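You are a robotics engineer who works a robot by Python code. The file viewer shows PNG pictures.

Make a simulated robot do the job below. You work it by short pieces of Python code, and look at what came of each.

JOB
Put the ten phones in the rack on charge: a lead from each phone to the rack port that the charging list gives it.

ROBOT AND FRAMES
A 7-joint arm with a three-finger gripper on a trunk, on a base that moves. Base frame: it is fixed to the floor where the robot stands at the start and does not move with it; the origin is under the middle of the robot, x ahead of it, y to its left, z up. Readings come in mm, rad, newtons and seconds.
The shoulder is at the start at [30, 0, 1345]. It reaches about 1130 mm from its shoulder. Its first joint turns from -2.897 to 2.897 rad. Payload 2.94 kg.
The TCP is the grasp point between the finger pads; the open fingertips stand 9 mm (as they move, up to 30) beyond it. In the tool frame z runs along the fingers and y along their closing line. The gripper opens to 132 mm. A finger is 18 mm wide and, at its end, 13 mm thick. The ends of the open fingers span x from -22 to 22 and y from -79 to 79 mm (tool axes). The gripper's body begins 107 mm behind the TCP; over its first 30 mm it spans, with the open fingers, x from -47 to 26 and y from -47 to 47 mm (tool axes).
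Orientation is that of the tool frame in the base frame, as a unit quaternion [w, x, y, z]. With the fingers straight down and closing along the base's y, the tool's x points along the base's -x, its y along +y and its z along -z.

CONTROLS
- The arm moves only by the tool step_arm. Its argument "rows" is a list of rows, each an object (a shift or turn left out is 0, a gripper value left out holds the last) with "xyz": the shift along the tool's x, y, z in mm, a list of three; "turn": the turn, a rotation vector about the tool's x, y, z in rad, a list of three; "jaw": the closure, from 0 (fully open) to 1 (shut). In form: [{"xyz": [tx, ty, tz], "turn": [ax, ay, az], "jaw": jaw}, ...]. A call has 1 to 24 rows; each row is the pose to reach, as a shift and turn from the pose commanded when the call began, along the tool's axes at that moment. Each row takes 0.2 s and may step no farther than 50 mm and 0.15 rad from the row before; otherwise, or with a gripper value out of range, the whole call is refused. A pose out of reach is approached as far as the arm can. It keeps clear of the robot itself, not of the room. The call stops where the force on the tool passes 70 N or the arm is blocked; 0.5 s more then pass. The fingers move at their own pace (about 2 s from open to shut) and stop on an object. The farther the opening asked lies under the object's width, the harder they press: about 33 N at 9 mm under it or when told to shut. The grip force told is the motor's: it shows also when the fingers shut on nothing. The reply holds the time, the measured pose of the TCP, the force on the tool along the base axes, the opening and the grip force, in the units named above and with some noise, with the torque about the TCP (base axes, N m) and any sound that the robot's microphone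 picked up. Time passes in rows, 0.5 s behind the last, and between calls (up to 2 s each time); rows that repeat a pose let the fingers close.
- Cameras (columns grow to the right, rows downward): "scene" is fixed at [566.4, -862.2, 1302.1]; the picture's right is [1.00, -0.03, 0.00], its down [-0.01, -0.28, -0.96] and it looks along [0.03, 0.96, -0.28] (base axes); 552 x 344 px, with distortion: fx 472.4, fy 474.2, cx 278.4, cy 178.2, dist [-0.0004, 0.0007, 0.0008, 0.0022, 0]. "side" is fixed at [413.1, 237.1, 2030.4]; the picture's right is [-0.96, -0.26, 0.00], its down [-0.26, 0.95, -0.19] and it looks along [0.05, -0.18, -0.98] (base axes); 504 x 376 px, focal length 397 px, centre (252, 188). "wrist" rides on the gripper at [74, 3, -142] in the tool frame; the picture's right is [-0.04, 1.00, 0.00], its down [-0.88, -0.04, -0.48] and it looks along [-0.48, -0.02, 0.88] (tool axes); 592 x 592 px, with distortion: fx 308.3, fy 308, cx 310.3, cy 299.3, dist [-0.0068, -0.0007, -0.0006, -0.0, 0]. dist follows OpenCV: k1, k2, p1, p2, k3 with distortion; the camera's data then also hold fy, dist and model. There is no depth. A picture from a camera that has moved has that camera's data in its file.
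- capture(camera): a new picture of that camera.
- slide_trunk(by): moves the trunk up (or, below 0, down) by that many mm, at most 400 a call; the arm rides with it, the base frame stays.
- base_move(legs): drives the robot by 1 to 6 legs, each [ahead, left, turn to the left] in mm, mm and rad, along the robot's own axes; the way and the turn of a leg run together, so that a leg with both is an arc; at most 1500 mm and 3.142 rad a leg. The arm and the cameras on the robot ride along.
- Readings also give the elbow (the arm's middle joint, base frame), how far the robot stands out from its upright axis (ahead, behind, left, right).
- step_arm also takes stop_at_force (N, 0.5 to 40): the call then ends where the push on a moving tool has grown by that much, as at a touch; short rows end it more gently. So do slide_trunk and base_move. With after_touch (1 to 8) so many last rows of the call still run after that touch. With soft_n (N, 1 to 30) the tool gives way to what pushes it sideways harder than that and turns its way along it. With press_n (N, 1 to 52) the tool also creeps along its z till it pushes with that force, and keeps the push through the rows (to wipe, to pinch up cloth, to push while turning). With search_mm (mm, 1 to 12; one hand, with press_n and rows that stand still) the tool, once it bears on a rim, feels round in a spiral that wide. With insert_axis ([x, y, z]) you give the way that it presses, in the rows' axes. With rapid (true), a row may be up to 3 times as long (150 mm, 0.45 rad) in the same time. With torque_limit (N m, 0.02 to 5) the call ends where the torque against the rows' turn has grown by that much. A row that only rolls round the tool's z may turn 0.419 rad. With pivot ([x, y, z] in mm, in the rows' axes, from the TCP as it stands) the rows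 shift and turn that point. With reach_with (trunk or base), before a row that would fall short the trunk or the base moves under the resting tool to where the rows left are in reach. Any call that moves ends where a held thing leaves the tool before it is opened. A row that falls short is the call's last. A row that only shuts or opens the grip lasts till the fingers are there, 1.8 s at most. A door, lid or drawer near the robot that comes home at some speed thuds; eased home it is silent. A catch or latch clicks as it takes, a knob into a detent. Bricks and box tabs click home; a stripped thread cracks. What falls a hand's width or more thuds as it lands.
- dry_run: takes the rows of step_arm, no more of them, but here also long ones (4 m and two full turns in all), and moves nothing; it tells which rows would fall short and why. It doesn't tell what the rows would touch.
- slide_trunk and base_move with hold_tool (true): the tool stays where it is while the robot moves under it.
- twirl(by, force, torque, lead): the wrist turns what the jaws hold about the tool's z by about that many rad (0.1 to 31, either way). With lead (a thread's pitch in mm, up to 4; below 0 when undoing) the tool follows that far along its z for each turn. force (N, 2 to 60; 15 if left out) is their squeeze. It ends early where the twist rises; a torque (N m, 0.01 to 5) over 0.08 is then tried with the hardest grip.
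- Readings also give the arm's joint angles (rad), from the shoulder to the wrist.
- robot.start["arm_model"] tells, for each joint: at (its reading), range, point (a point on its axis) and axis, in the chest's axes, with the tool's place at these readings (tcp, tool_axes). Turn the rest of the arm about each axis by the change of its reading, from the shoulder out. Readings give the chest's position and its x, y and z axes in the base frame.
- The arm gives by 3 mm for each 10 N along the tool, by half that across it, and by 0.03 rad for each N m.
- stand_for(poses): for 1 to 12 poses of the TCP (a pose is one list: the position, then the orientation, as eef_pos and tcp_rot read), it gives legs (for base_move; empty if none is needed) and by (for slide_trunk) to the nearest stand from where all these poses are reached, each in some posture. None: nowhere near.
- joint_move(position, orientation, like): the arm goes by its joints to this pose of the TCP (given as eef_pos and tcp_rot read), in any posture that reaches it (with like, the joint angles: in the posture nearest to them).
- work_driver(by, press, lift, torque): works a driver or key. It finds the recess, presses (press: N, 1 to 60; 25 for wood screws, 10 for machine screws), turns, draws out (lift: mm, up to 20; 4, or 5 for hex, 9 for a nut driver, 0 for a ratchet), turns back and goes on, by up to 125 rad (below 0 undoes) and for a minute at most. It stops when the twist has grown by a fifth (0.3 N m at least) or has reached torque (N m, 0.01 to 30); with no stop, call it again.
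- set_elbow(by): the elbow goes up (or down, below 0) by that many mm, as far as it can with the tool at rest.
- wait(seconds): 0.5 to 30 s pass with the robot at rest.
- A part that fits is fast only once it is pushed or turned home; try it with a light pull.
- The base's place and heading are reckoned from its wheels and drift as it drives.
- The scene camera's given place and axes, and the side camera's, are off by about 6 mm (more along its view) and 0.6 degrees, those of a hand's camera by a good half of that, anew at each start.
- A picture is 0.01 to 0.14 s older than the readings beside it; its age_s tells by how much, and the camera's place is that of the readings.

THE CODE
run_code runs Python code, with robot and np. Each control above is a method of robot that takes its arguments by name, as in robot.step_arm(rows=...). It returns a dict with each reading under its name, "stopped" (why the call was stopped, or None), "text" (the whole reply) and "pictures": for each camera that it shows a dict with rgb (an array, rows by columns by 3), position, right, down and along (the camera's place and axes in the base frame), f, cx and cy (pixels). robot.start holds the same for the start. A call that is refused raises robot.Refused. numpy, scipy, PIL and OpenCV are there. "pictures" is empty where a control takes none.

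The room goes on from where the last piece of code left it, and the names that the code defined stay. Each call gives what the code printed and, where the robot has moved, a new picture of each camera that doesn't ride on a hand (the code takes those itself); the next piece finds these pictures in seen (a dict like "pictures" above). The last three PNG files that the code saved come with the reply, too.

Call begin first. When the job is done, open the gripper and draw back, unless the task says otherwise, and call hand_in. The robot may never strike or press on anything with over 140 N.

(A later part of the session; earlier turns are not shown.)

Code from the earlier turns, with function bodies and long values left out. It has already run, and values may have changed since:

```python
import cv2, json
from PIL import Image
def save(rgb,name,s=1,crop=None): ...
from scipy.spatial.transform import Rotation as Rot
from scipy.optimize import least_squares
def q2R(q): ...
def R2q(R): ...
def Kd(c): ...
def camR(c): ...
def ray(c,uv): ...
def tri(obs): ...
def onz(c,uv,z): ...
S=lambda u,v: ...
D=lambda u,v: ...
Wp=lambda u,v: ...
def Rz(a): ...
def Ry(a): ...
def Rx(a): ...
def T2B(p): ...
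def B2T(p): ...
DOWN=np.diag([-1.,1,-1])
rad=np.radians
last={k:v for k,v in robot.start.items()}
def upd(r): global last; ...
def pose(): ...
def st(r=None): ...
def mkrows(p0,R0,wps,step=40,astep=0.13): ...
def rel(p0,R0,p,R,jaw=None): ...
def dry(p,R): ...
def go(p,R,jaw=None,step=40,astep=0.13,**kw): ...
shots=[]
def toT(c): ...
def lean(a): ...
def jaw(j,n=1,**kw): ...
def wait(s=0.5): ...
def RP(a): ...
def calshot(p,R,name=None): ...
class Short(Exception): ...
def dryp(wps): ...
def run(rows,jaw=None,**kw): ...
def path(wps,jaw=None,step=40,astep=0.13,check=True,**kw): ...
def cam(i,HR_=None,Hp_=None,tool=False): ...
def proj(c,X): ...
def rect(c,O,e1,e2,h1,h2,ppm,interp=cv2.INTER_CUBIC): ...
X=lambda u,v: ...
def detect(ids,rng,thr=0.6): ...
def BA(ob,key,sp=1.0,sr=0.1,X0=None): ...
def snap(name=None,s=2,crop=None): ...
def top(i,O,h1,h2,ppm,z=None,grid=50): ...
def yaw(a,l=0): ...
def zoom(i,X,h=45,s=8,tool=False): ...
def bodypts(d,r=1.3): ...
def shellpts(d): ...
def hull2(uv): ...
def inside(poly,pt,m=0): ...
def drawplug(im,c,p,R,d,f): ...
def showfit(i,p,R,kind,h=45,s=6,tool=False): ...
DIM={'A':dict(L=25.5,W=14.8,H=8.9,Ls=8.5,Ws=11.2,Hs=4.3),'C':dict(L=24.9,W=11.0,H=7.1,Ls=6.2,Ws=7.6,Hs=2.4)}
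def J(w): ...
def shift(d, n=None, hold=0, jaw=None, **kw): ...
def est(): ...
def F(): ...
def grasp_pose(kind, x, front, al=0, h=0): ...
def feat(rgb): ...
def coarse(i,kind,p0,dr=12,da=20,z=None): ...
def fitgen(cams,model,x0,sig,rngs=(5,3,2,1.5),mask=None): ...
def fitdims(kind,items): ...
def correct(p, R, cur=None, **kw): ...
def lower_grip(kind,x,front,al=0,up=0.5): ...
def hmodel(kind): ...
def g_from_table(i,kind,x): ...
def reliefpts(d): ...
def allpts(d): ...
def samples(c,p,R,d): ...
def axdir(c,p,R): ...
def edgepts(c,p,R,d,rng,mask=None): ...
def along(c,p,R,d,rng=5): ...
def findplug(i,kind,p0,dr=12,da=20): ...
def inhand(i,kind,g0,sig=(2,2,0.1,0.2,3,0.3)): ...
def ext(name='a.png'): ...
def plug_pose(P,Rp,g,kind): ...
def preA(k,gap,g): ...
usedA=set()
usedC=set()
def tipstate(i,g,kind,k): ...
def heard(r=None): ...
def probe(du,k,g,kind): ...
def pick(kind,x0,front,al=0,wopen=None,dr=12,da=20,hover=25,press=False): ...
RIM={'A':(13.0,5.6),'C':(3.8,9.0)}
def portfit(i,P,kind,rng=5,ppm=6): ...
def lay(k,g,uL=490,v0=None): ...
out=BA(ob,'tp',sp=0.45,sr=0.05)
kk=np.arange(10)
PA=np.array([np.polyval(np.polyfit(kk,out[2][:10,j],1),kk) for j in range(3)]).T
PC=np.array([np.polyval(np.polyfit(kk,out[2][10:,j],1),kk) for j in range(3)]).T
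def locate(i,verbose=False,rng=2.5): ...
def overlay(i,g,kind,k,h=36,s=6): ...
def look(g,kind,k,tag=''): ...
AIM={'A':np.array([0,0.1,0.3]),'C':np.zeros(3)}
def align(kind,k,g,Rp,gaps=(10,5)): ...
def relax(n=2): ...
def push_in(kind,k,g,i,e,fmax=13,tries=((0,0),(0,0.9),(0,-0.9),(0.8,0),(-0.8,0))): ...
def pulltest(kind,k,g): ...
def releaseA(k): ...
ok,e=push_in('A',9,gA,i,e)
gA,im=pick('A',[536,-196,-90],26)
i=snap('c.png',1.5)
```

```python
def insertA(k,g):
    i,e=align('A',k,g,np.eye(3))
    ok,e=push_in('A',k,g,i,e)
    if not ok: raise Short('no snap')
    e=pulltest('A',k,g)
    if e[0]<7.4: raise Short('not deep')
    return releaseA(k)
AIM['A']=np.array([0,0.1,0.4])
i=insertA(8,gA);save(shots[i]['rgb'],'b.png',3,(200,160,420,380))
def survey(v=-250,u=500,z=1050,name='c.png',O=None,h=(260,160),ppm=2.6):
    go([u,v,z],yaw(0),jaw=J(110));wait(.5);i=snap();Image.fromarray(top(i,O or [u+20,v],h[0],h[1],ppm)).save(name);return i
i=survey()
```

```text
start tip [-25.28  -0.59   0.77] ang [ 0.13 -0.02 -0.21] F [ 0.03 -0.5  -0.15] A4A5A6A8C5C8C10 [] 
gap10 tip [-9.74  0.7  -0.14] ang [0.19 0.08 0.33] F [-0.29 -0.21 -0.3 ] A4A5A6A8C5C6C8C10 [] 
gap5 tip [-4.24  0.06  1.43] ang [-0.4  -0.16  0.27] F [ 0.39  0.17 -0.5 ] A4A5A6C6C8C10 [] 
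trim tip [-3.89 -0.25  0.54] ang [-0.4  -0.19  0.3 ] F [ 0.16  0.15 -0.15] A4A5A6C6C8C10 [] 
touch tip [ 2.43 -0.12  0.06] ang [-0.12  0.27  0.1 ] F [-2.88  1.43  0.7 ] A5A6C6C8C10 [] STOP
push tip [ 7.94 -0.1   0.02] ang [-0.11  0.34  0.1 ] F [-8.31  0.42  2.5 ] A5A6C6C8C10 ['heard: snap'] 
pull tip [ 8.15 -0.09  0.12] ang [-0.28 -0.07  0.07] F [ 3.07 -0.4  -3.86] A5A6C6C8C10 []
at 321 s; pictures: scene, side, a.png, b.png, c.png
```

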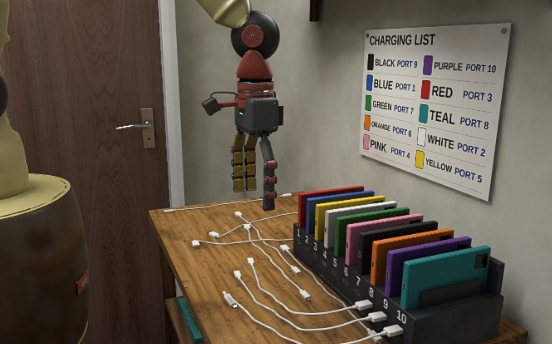

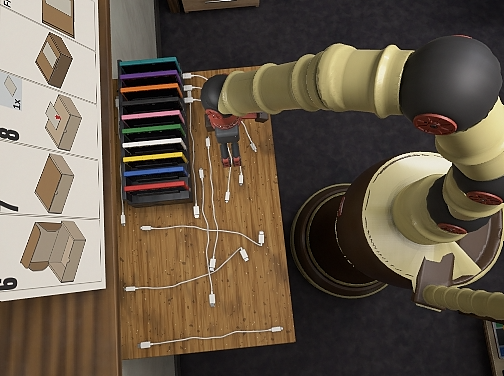

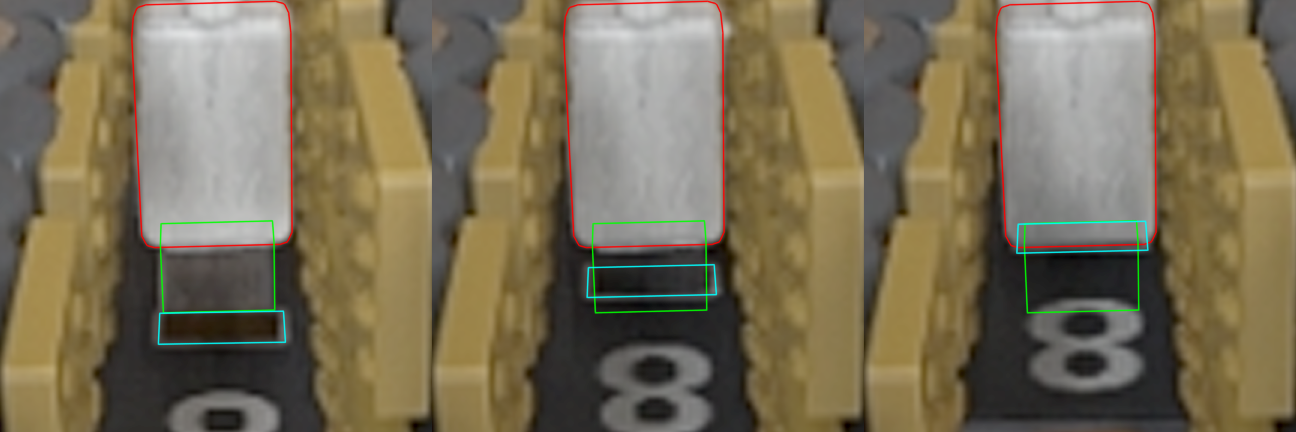

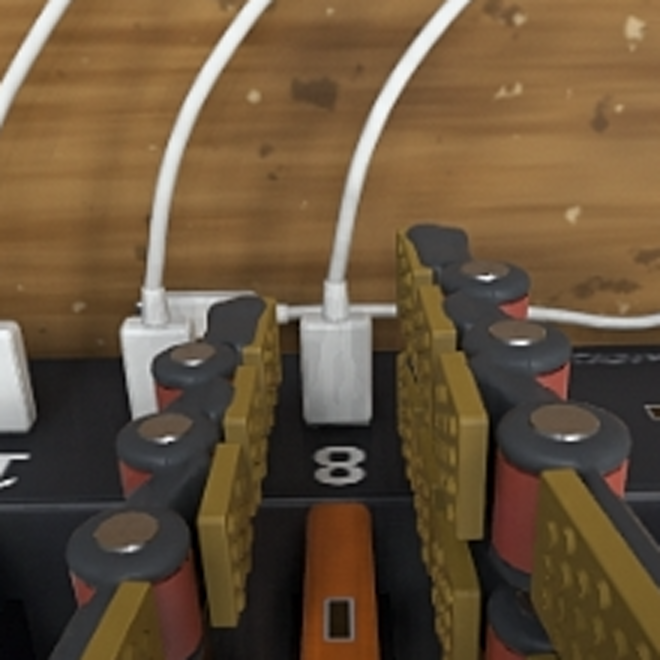

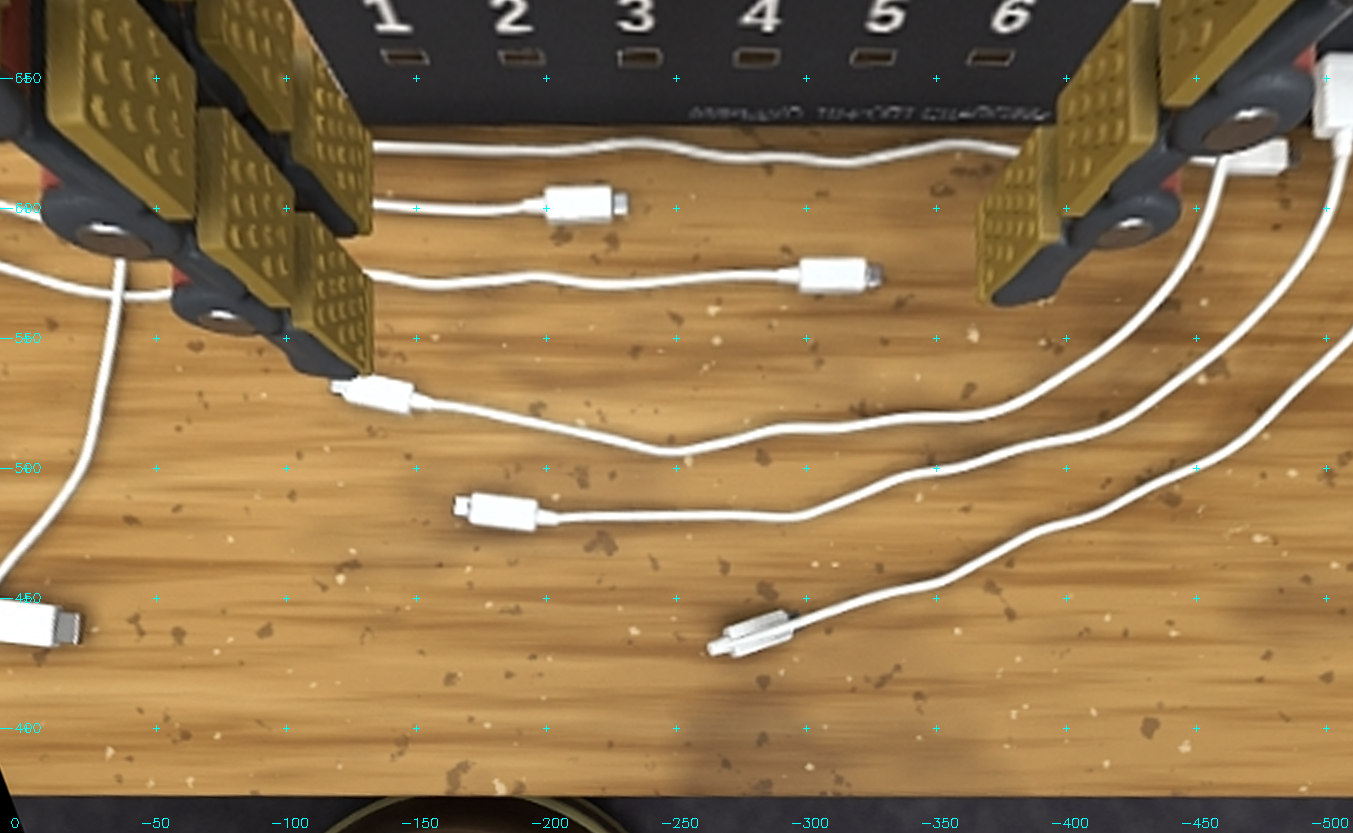

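```python
x,info,im=findplug(i,'C',[530,-124,80]);print(x,info)
go([520,-160,960],yaw(80,8),jaw=J(20))
gC,im=pick('C',x,28.5,8);Image.fromarray(im).save('a.png');st()
```

```text
[ 532.21 -122.83   78.  ] {'n': 45, 'rms': 0.34, 'sc': 0.79}
hover [ 530.79 -122.42   78.03] {'n': 67, 'rms': 0.19, 'sc': 0.89}
touch True h -0.2 F [-0.05 -0.41 -0.5 ] g0 [-29.32   0.33  32.57   7.93   0.     0.  ] {'n': 81, 'rms': 0.22, 'sc': 0.92}
 trimmed [-0.67  1.25  0.  ] [-27.35  -0.57  31.81   7.92   0.     0.  ] [ 0.96  0.27 -0.9 ]
shut 12.1 [-27.89  -0.75  31.82   7.83  -0.91   0.06] {'n': 81, 'rms': 0.25} [-0.11  0.07  0.43]
lifted 12.1 [-27.86  -0.74  31.76   7.74  -0.93   0.12] {'n': 81, 'rms': 0.26}
t 336.1 p [ 523.76 -151.83  893.3 ] z [ 0.03  0.13 -0.99] x [-0.21 -0.97 -0.14] F [ 0.25  0.65 -0.6 ] w 12.1 gf 33.1 stop None q [-0.02  0.45  0.49  1.77  0.31  0.47 -1.98]
at 336 s; pictures: scene, side, a.png
```

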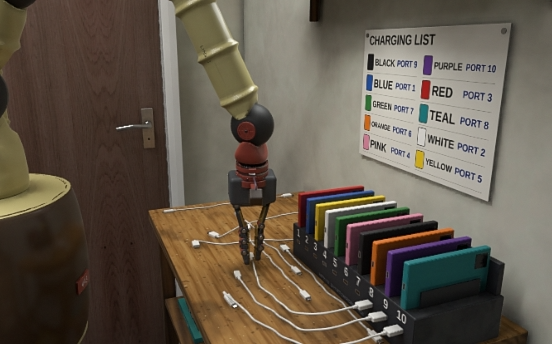

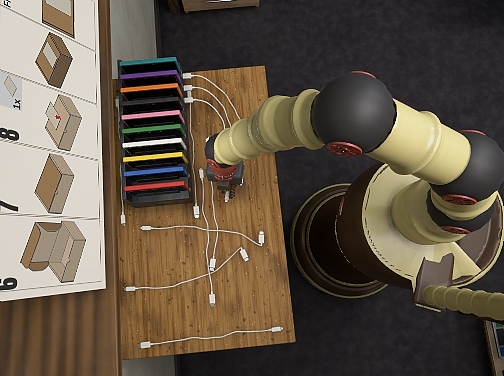

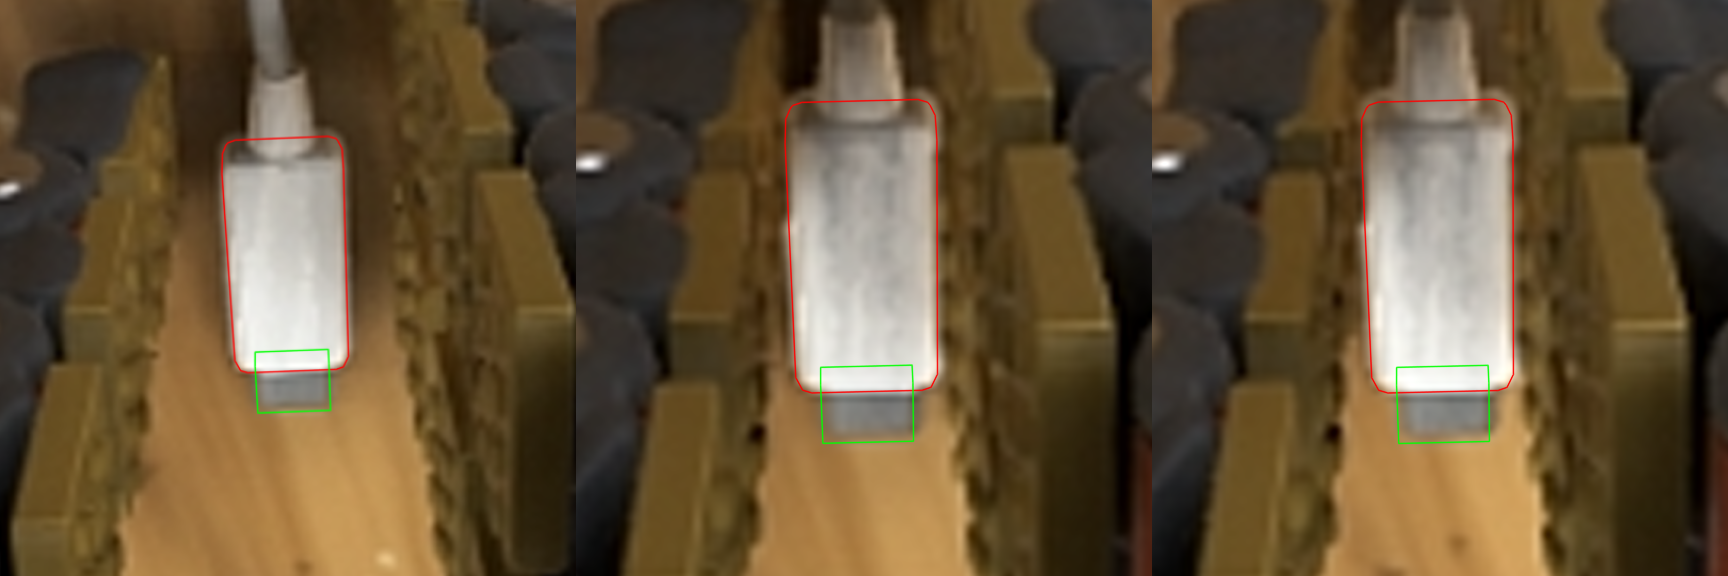

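```python
DIM['C'].update(L=25.4,W=11.9,H=6.3,Ls=5.7,Ws=8.3,Hs=2.5)
gC=np.array([-27.6,-0.6,31.8,7.9,0,0])
RC=Rx(-rad(90))
def preC(k,gap,g,extra=0): return plug_pose(PC[k-1]-[DIM['C']['Ls']+gap,0,0],Rz(rad(extra))@RC,g,'C')
def carryC(k,g,via=None):
    p,R=pose();m=hmodel('C')(g);P0=p+R@m[0];Rw=R@m[1];y0=np.degrees(np.arctan2(Rw[1,0],Rw[0,0]));vk=PC[k-1][1]
    W=[plug_pose([P0[0],P0[1]-25,930],Rz(rad(y0)),g,'C'),
       plug_pose([545,(P0[1]+vk)/2,1000],Rz(rad(y0/2)),g,'C'),
       plug_pose([560,vk+60,1020],np.eye(3),g,'C')]
    path(W,step=15,astep=0.1)
    W=[plug_pose([565,vk+30,1015],Rz(rad(10))@Rx(-rad(45)),g,'C'),plug_pose([570,vk+5,1000],Rz(rad(8))@RC,g,'C'),preC(k,35,g,2)]
    path(W,step=15,astep=0.1)
print(preC(10,0,gC)[1],preC(10,0,gC,2)[1])
carryC(10,gC);wait(.5);st();i=snap('c.png',1.5);ext('b.png');locate(i,True);print(tipstate(i,gC,'C',10))
g,info,im=inhand(i,'C',gC);print(g,info);Image.fromarray(im).save('a.png')
```

```text
[[-0.99  0.    0.14]
 [-0.14  0.   -0.99]
 [-0.   -1.   -0.  ]] [[-0.99 -0.    0.17]
 [-0.17  0.   -0.99]
 [-0.   -1.   -0.  ]]
t 348.5 p [ 559.41 -492.51  960.8 ] z [ 0.17 -0.99 -0.  ] x [-0.99 -0.17 -0.  ] F [ 1.03 -0.93 -0.8 ] w 12.1 gf 32.7 stop None q [ 0.05  0.48  1.38  0.81 -2.11  1.32  1.19]
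locate [-0.34 -0.56  0.52 -0.01 -0.01 -0.01] [('C9', 0.96), ('C10', 0.95)] [[0.0, -0.1], [-0.1, 0.0]]
(array([-34.62,  -3.37,  -1.19]), array([ 0.09, -0.18,  1.7 ]))
[-26.96  -2.27  31.75   7.87  -5.65  -0.03] {'n': 78, 'rms': 0.42}
at 349 s; pictures: scene, side, c.png, b.png, a.png
```

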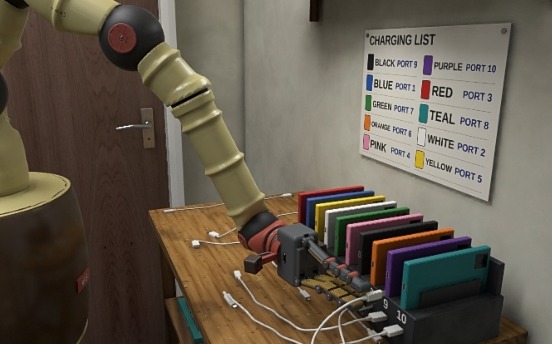

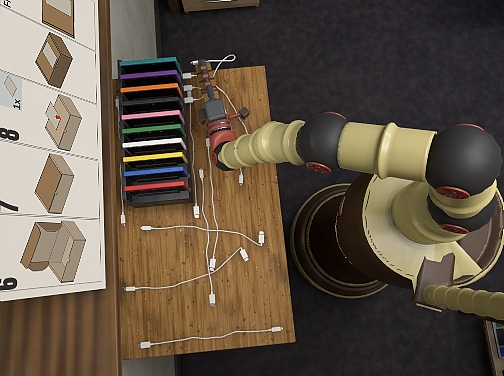

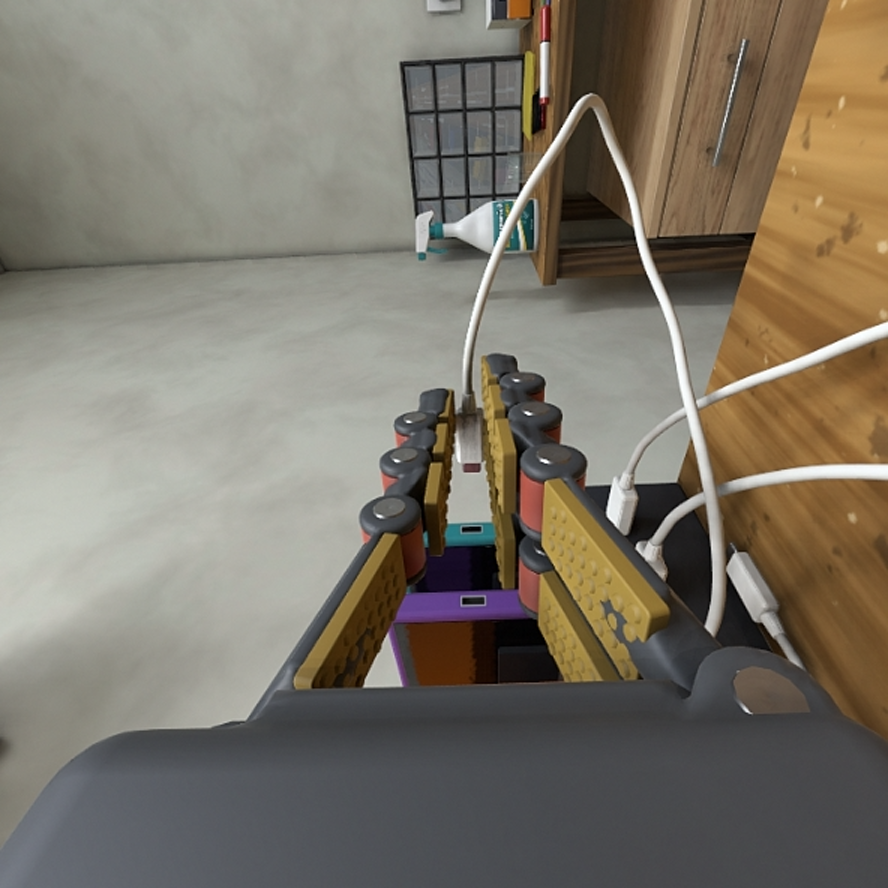

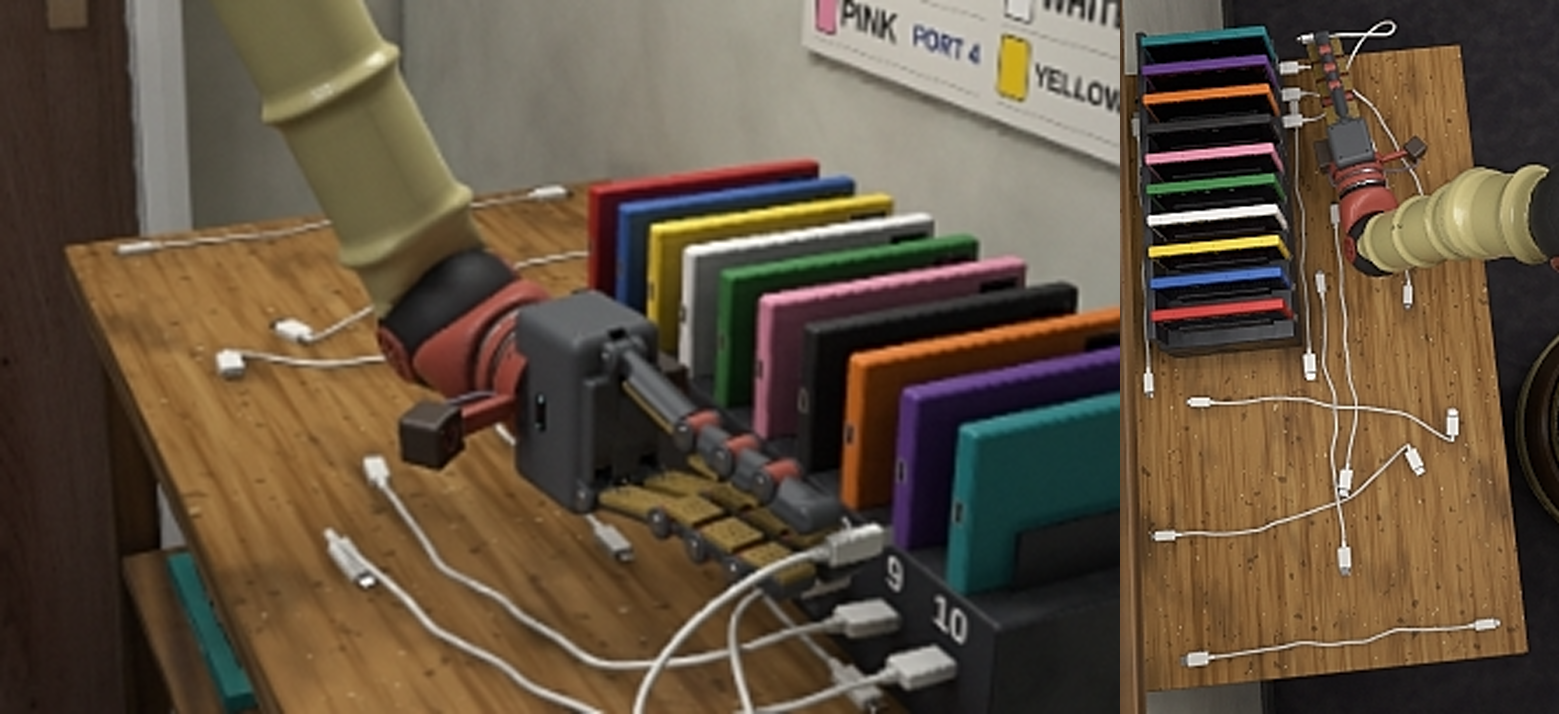

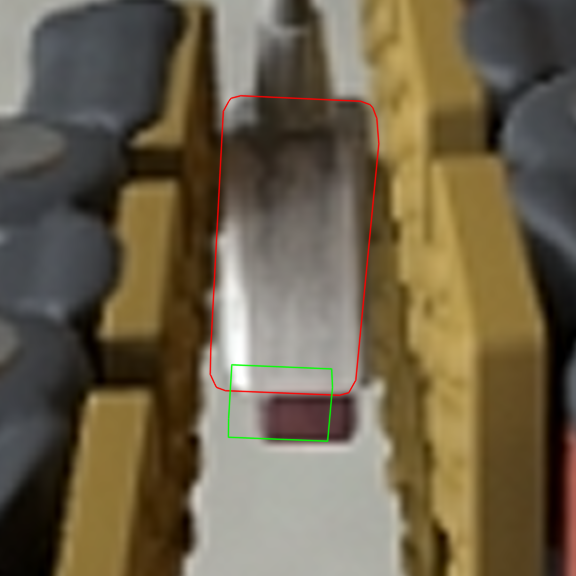

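```python
def look(g,kind,k,tag=''):
    i=snap();p,R,O=locate(i);e,a=tipstate(i,g,kind,k);print(tag,'tip',e,'ang',a,'F',F(),'M',B2T(last['wrist_torque']),''.join(O),heard(),'STOP' if last['stopped'] else '');return i,e
im0=overlay(i,gC,'C',10,s=8)
i,e=align('C',10,gC,Rz(rad(1.5))@RC,gaps=(15,6))
Image.fromarray(np.hstack([im0,overlay(i,gC,'C',10,s=8)])).save('a.png');ext('b.png')
```

```text
start tip [-34.62  -3.37  -1.19] ang [ 0.09 -0.18  1.7 ] F [-0.04 -0.    0.18] M [-0.02 -0.   -0.05] C9C10 [] 
gap15 tip [-16.34   0.95   0.28] ang [ 0.07 -0.2   1.76] F [-0.34  0.24 -0.3 ] M [-0.04 -0.02  0.01] C8C9C10 [] 
gap6 tip [-5.74  0.46  0.15] ang [-0.2   0.54  1.33] F [ 0.06 -0.13  0.1 ] M [ 0.02 -0.02 -0.02] C8C9C10 [] 
trim tip [-2.92 -0.13  0.08] ang [-0.16  0.55  1.32] F [ 0.09 -0.31  0.09] M [-0.01  0.   -0.02] C8C9 []
at 352 s; pictures: scene, side, a.png, b.png
```

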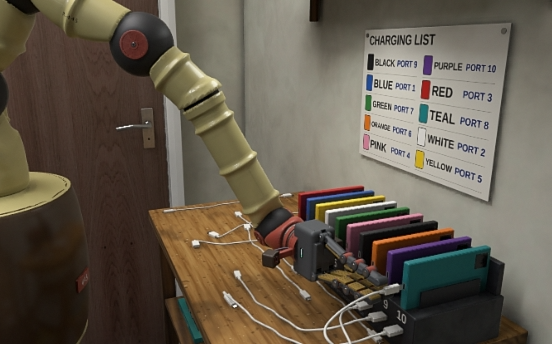

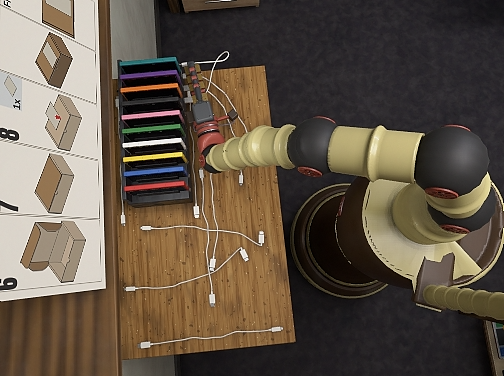

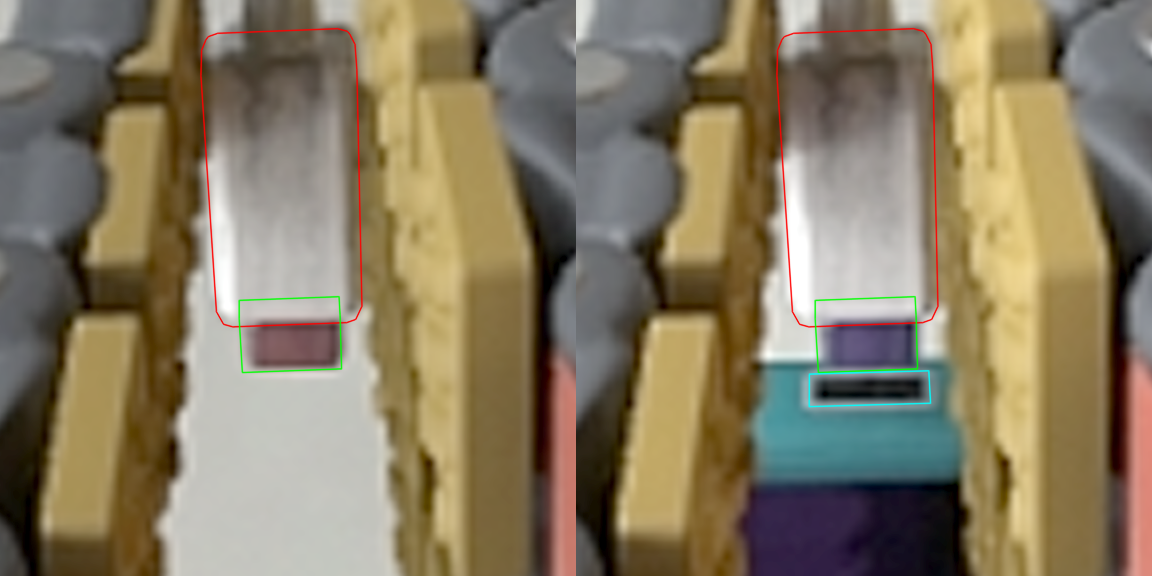

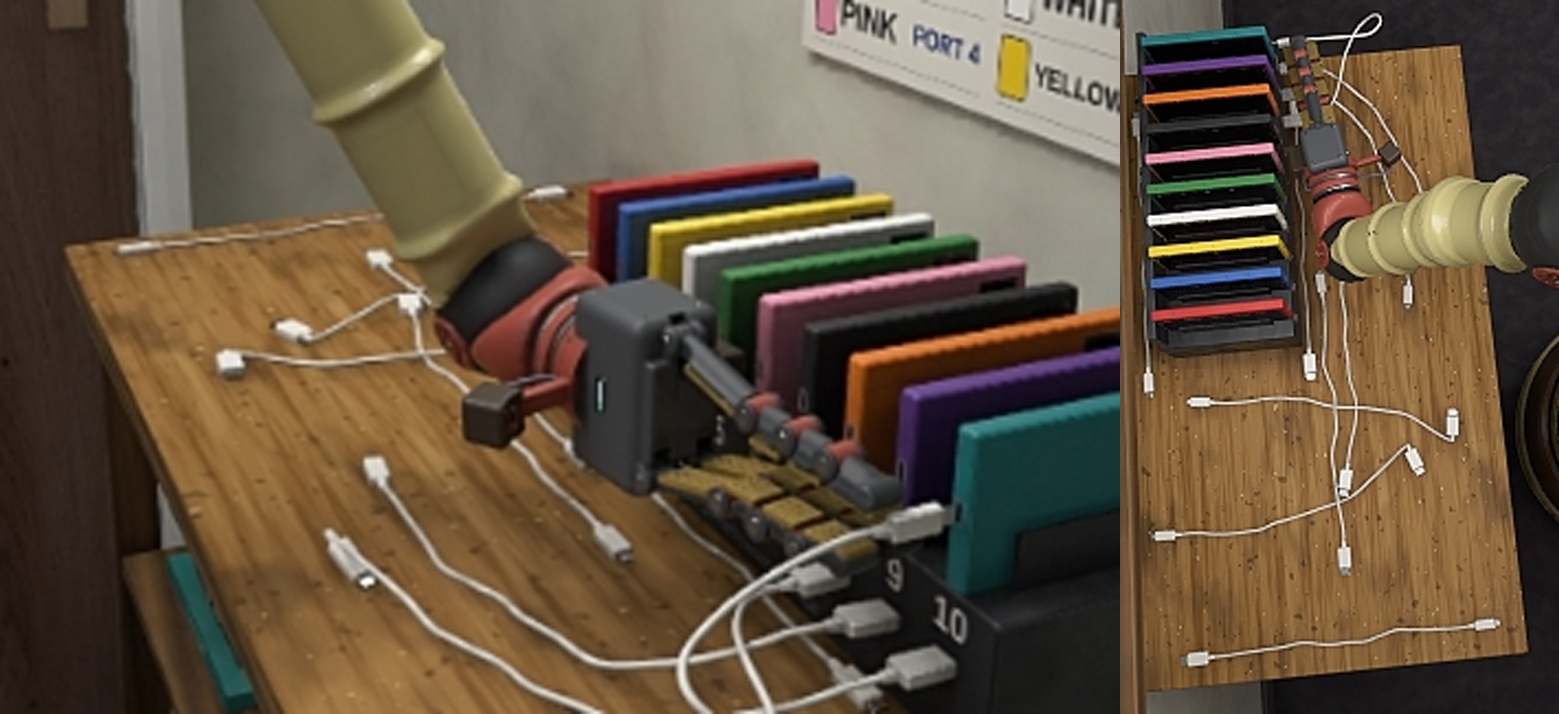

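```python
ok,e=push_in('C',10,gC,i,e,fmax=11,tries=((0,0),(0.7,0),(-0.7,0)));print(ok);ext('b.png')
```

```text
touch tip [ 3.1  -0.33 -0.05] ang [-0.19  0.65  0.8 ] F [-1.52 -0.59 -0.5 ] M [ 0.02  0.05 -0.03] C8C9 [] STOP
push tip [ 6.97 -0.78  0.05] ang [-0.32  0.23  1.02] F [-6.98 -0.31  0.4 ] M [-0.01 -0.01 -0.18] C8C9 ['heard: snap'] 
True
at 359 s; pictures: scene, side, a.png, b.png
```

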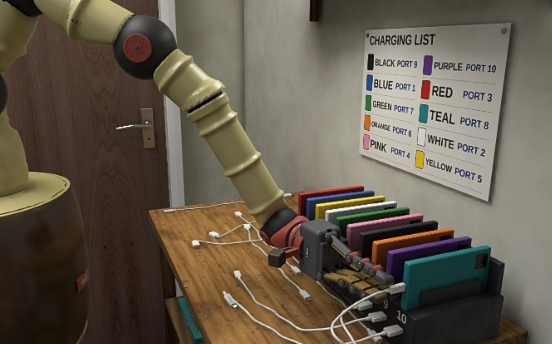

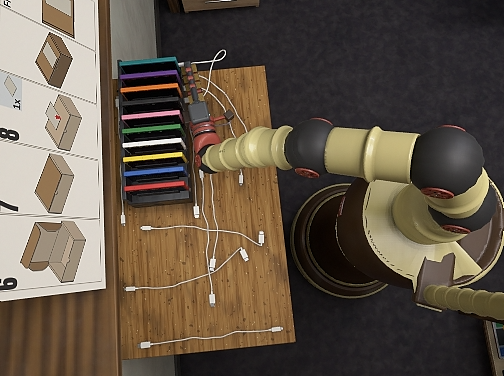

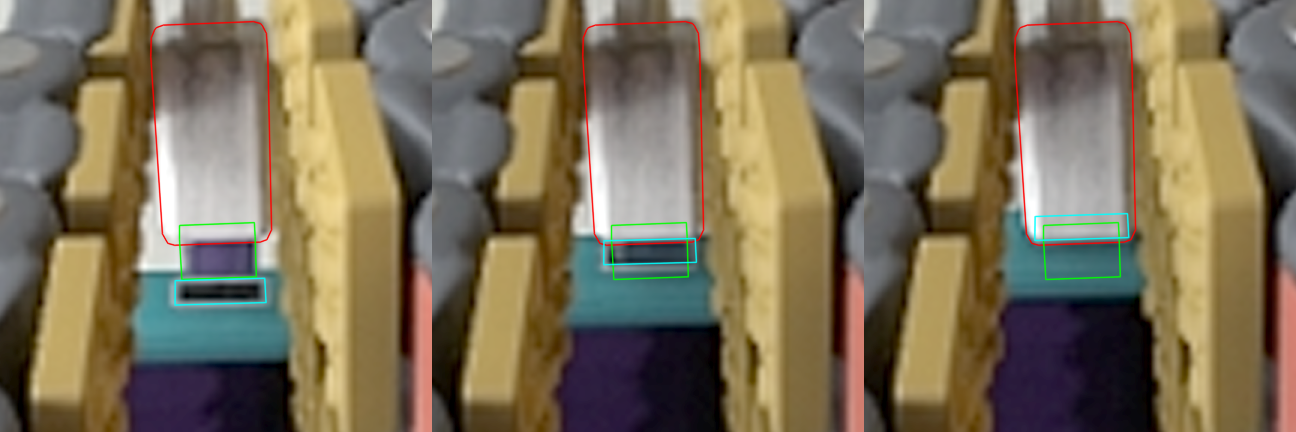

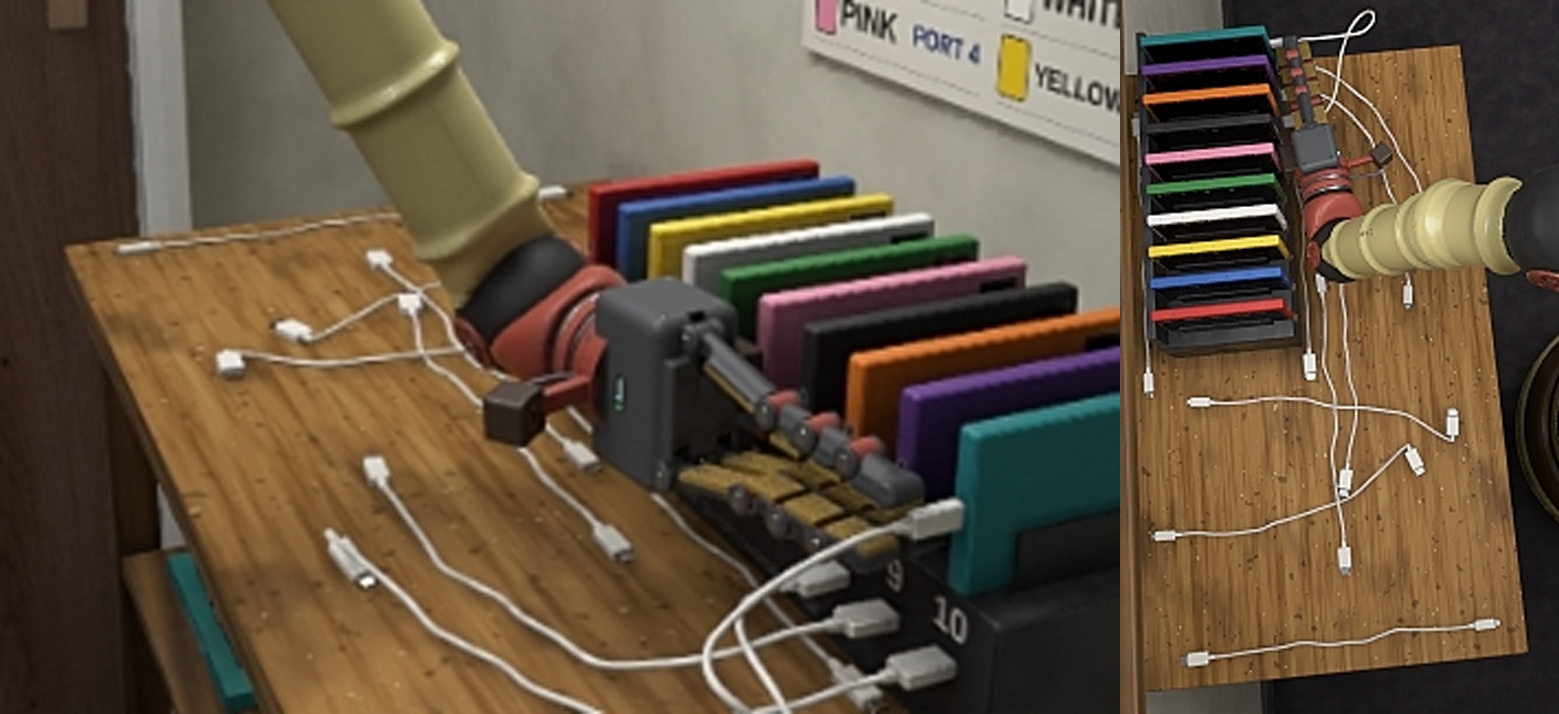

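```python
def relaxC():
    for _ in range(3):
        wait(.5);f=F()
        if np.abs(f).max()<0.9: break
        shift(f/[3.5,3,3.5]*0.8,1,hold=2)
def releaseC(k,g):
    relaxC();look(g,'C',k,'relaxed');shift([-0.5,0,0],1,hold=3);look(g,'C',k,'pull');shift([0.5,0,0],1,hold=1)
    jaw(J(20));usedC.add(k)
    shift([-5,18,0],4,stop_at_force=3)
    if last['stopped']: raise Short('touch at release')
    i=snap();shift([-25,20,25],4,stop_at_force=4)
    if last['stopped']: raise Short('touch at release')
    return i
def unroll():
    p,R=pose()
    path([(p+[-15,20,50],R),([545,p[1]+50,1060],Rx(-rad(45))@lean(15)),([520,p[1]+80,1070],DOWN)],step=30)
i=releaseC(10,gC);save(shots[i]['rgb'],'a.png',3,(200,160,460,420))
unroll();st();ext('b.png');i=survey(-380)
```

```text
relaxed tip [ 7.23 -0.84  0.39] ang [-0.24  0.23  1.23] F [-0.48  0.34 -0.69] M [-0.01  0.04 -0.03] C8C9 [] 
pull tip [6.51 0.28 0.42] ang [-0.23  0.25  1.37] F [ 0.28  0.06 -1.21] M [0.04 0.03 0.02] C8C9 [] 
t 372.6 p [ 519.5  -371.21 1069.  ] z [ 0.  0. -1.] x [-1.  0. -0.] F [0.4  0.49 0.8 ] w 19.5 gf 0.2 stop None q [ 0.27  0.33  0.42  1.5   0.01  0.88 -0.64]
at 375 s; pictures: scene, side, a.png, b.png, c.png
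```

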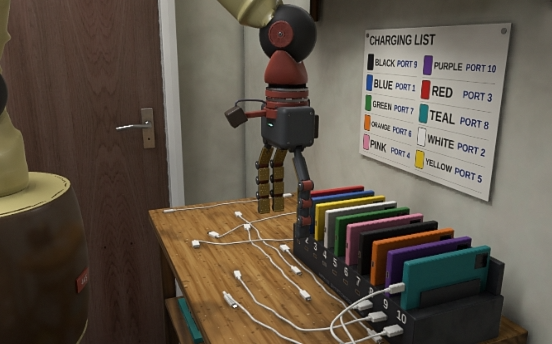

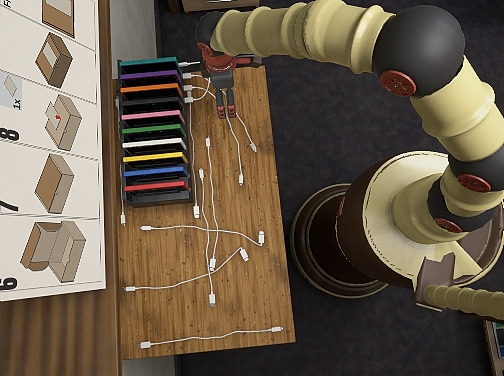

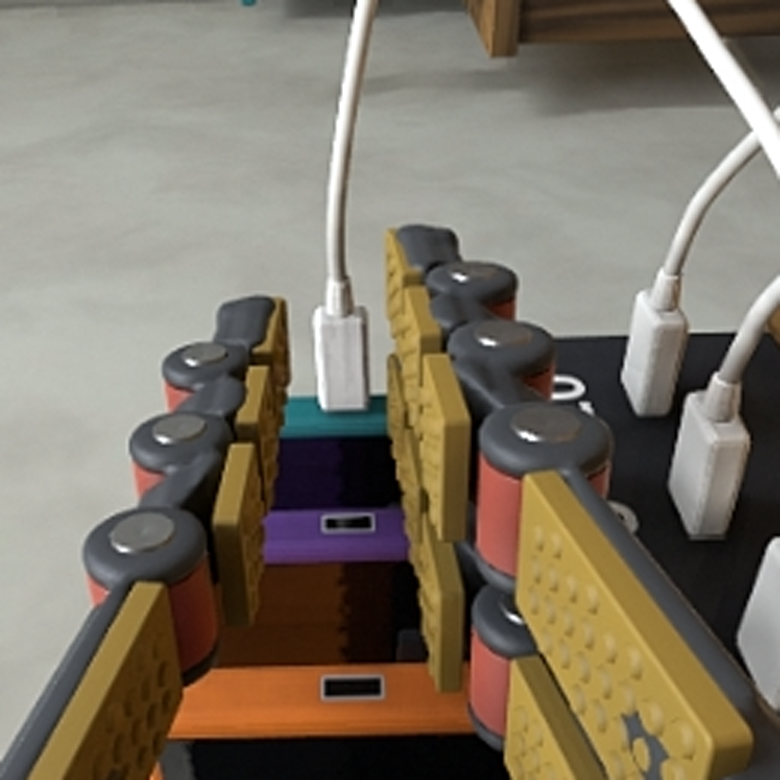

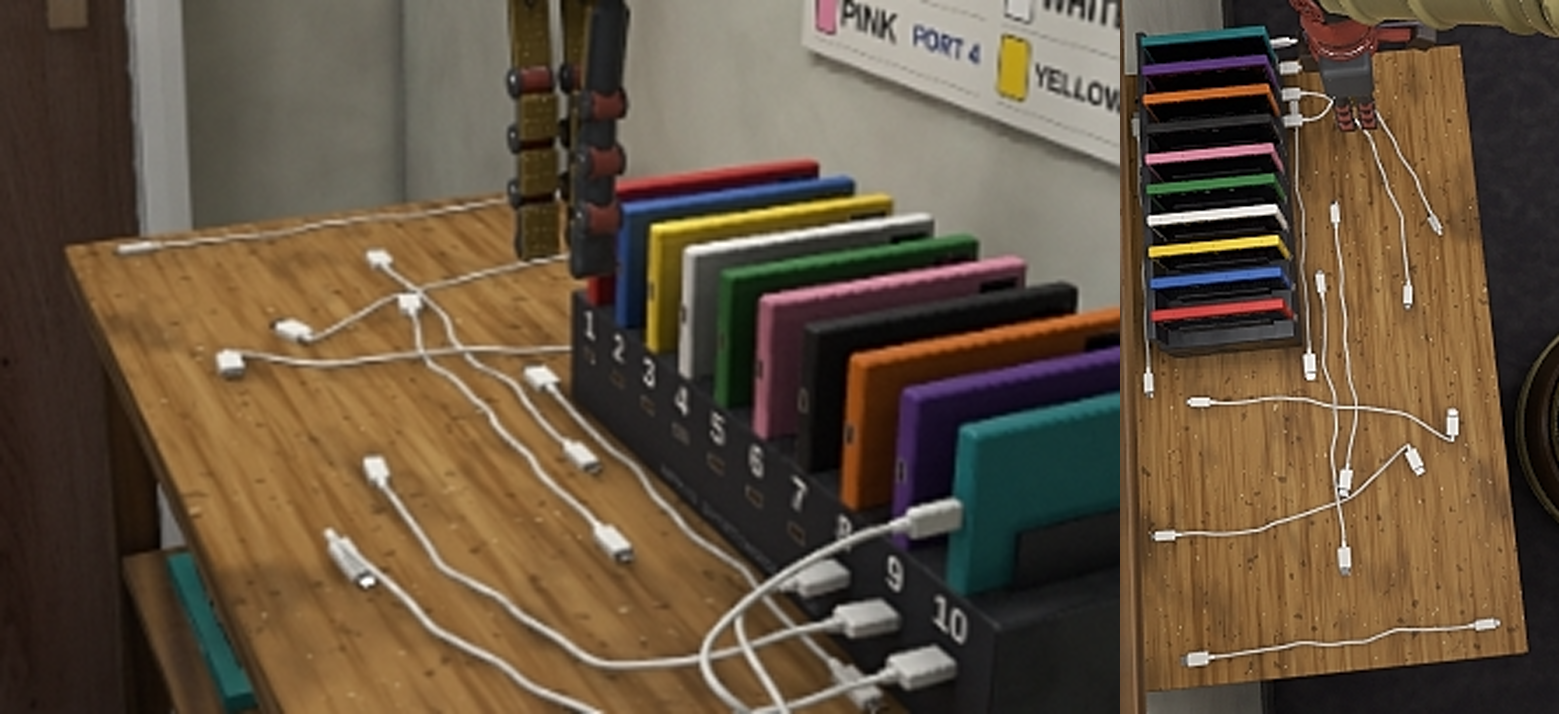

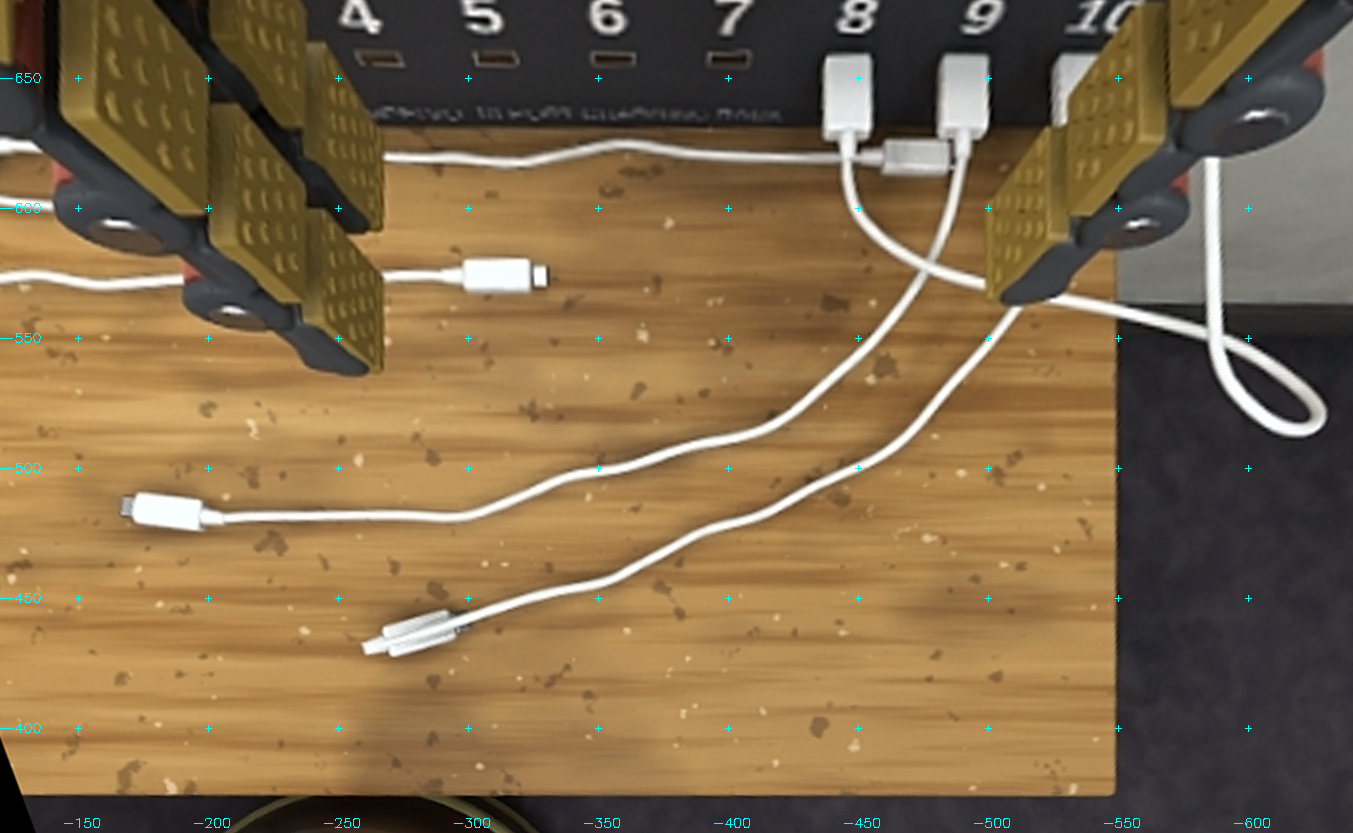

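```python
go([451,-335,950],yaw(-75),jaw=J(24));go([451,-335,905],yaw(-75));wait(.5);p,R,i=est();save(shots[i]['rgb'],'a.png',3,(170,100,470,400))
correct([451,-335,883],yaw(-75),cur=(p,R),stop_at_force=3);shift([0,0,-4],8,stop_at_force=2);shift([0,0,0.5],1)
jaw(1);st();shift([0,20,70],9);wait(1);i=snap('b.png',3,(170,60,470,360));ext('c.png')
```

```text
t 383.3 p [ 449.44 -335.27  880.6 ] z [ 0. -0. -1.] x [-0.26  0.97 -0.  ] F [ 0.3  -0.33  0.2 ] w 2.1 gf 32.8 stop None q [0.29 0.41 0.64 1.63 0.   0.45 0.65]
at 387 s; pictures: scene, side, a.png, b.png, c.png
```

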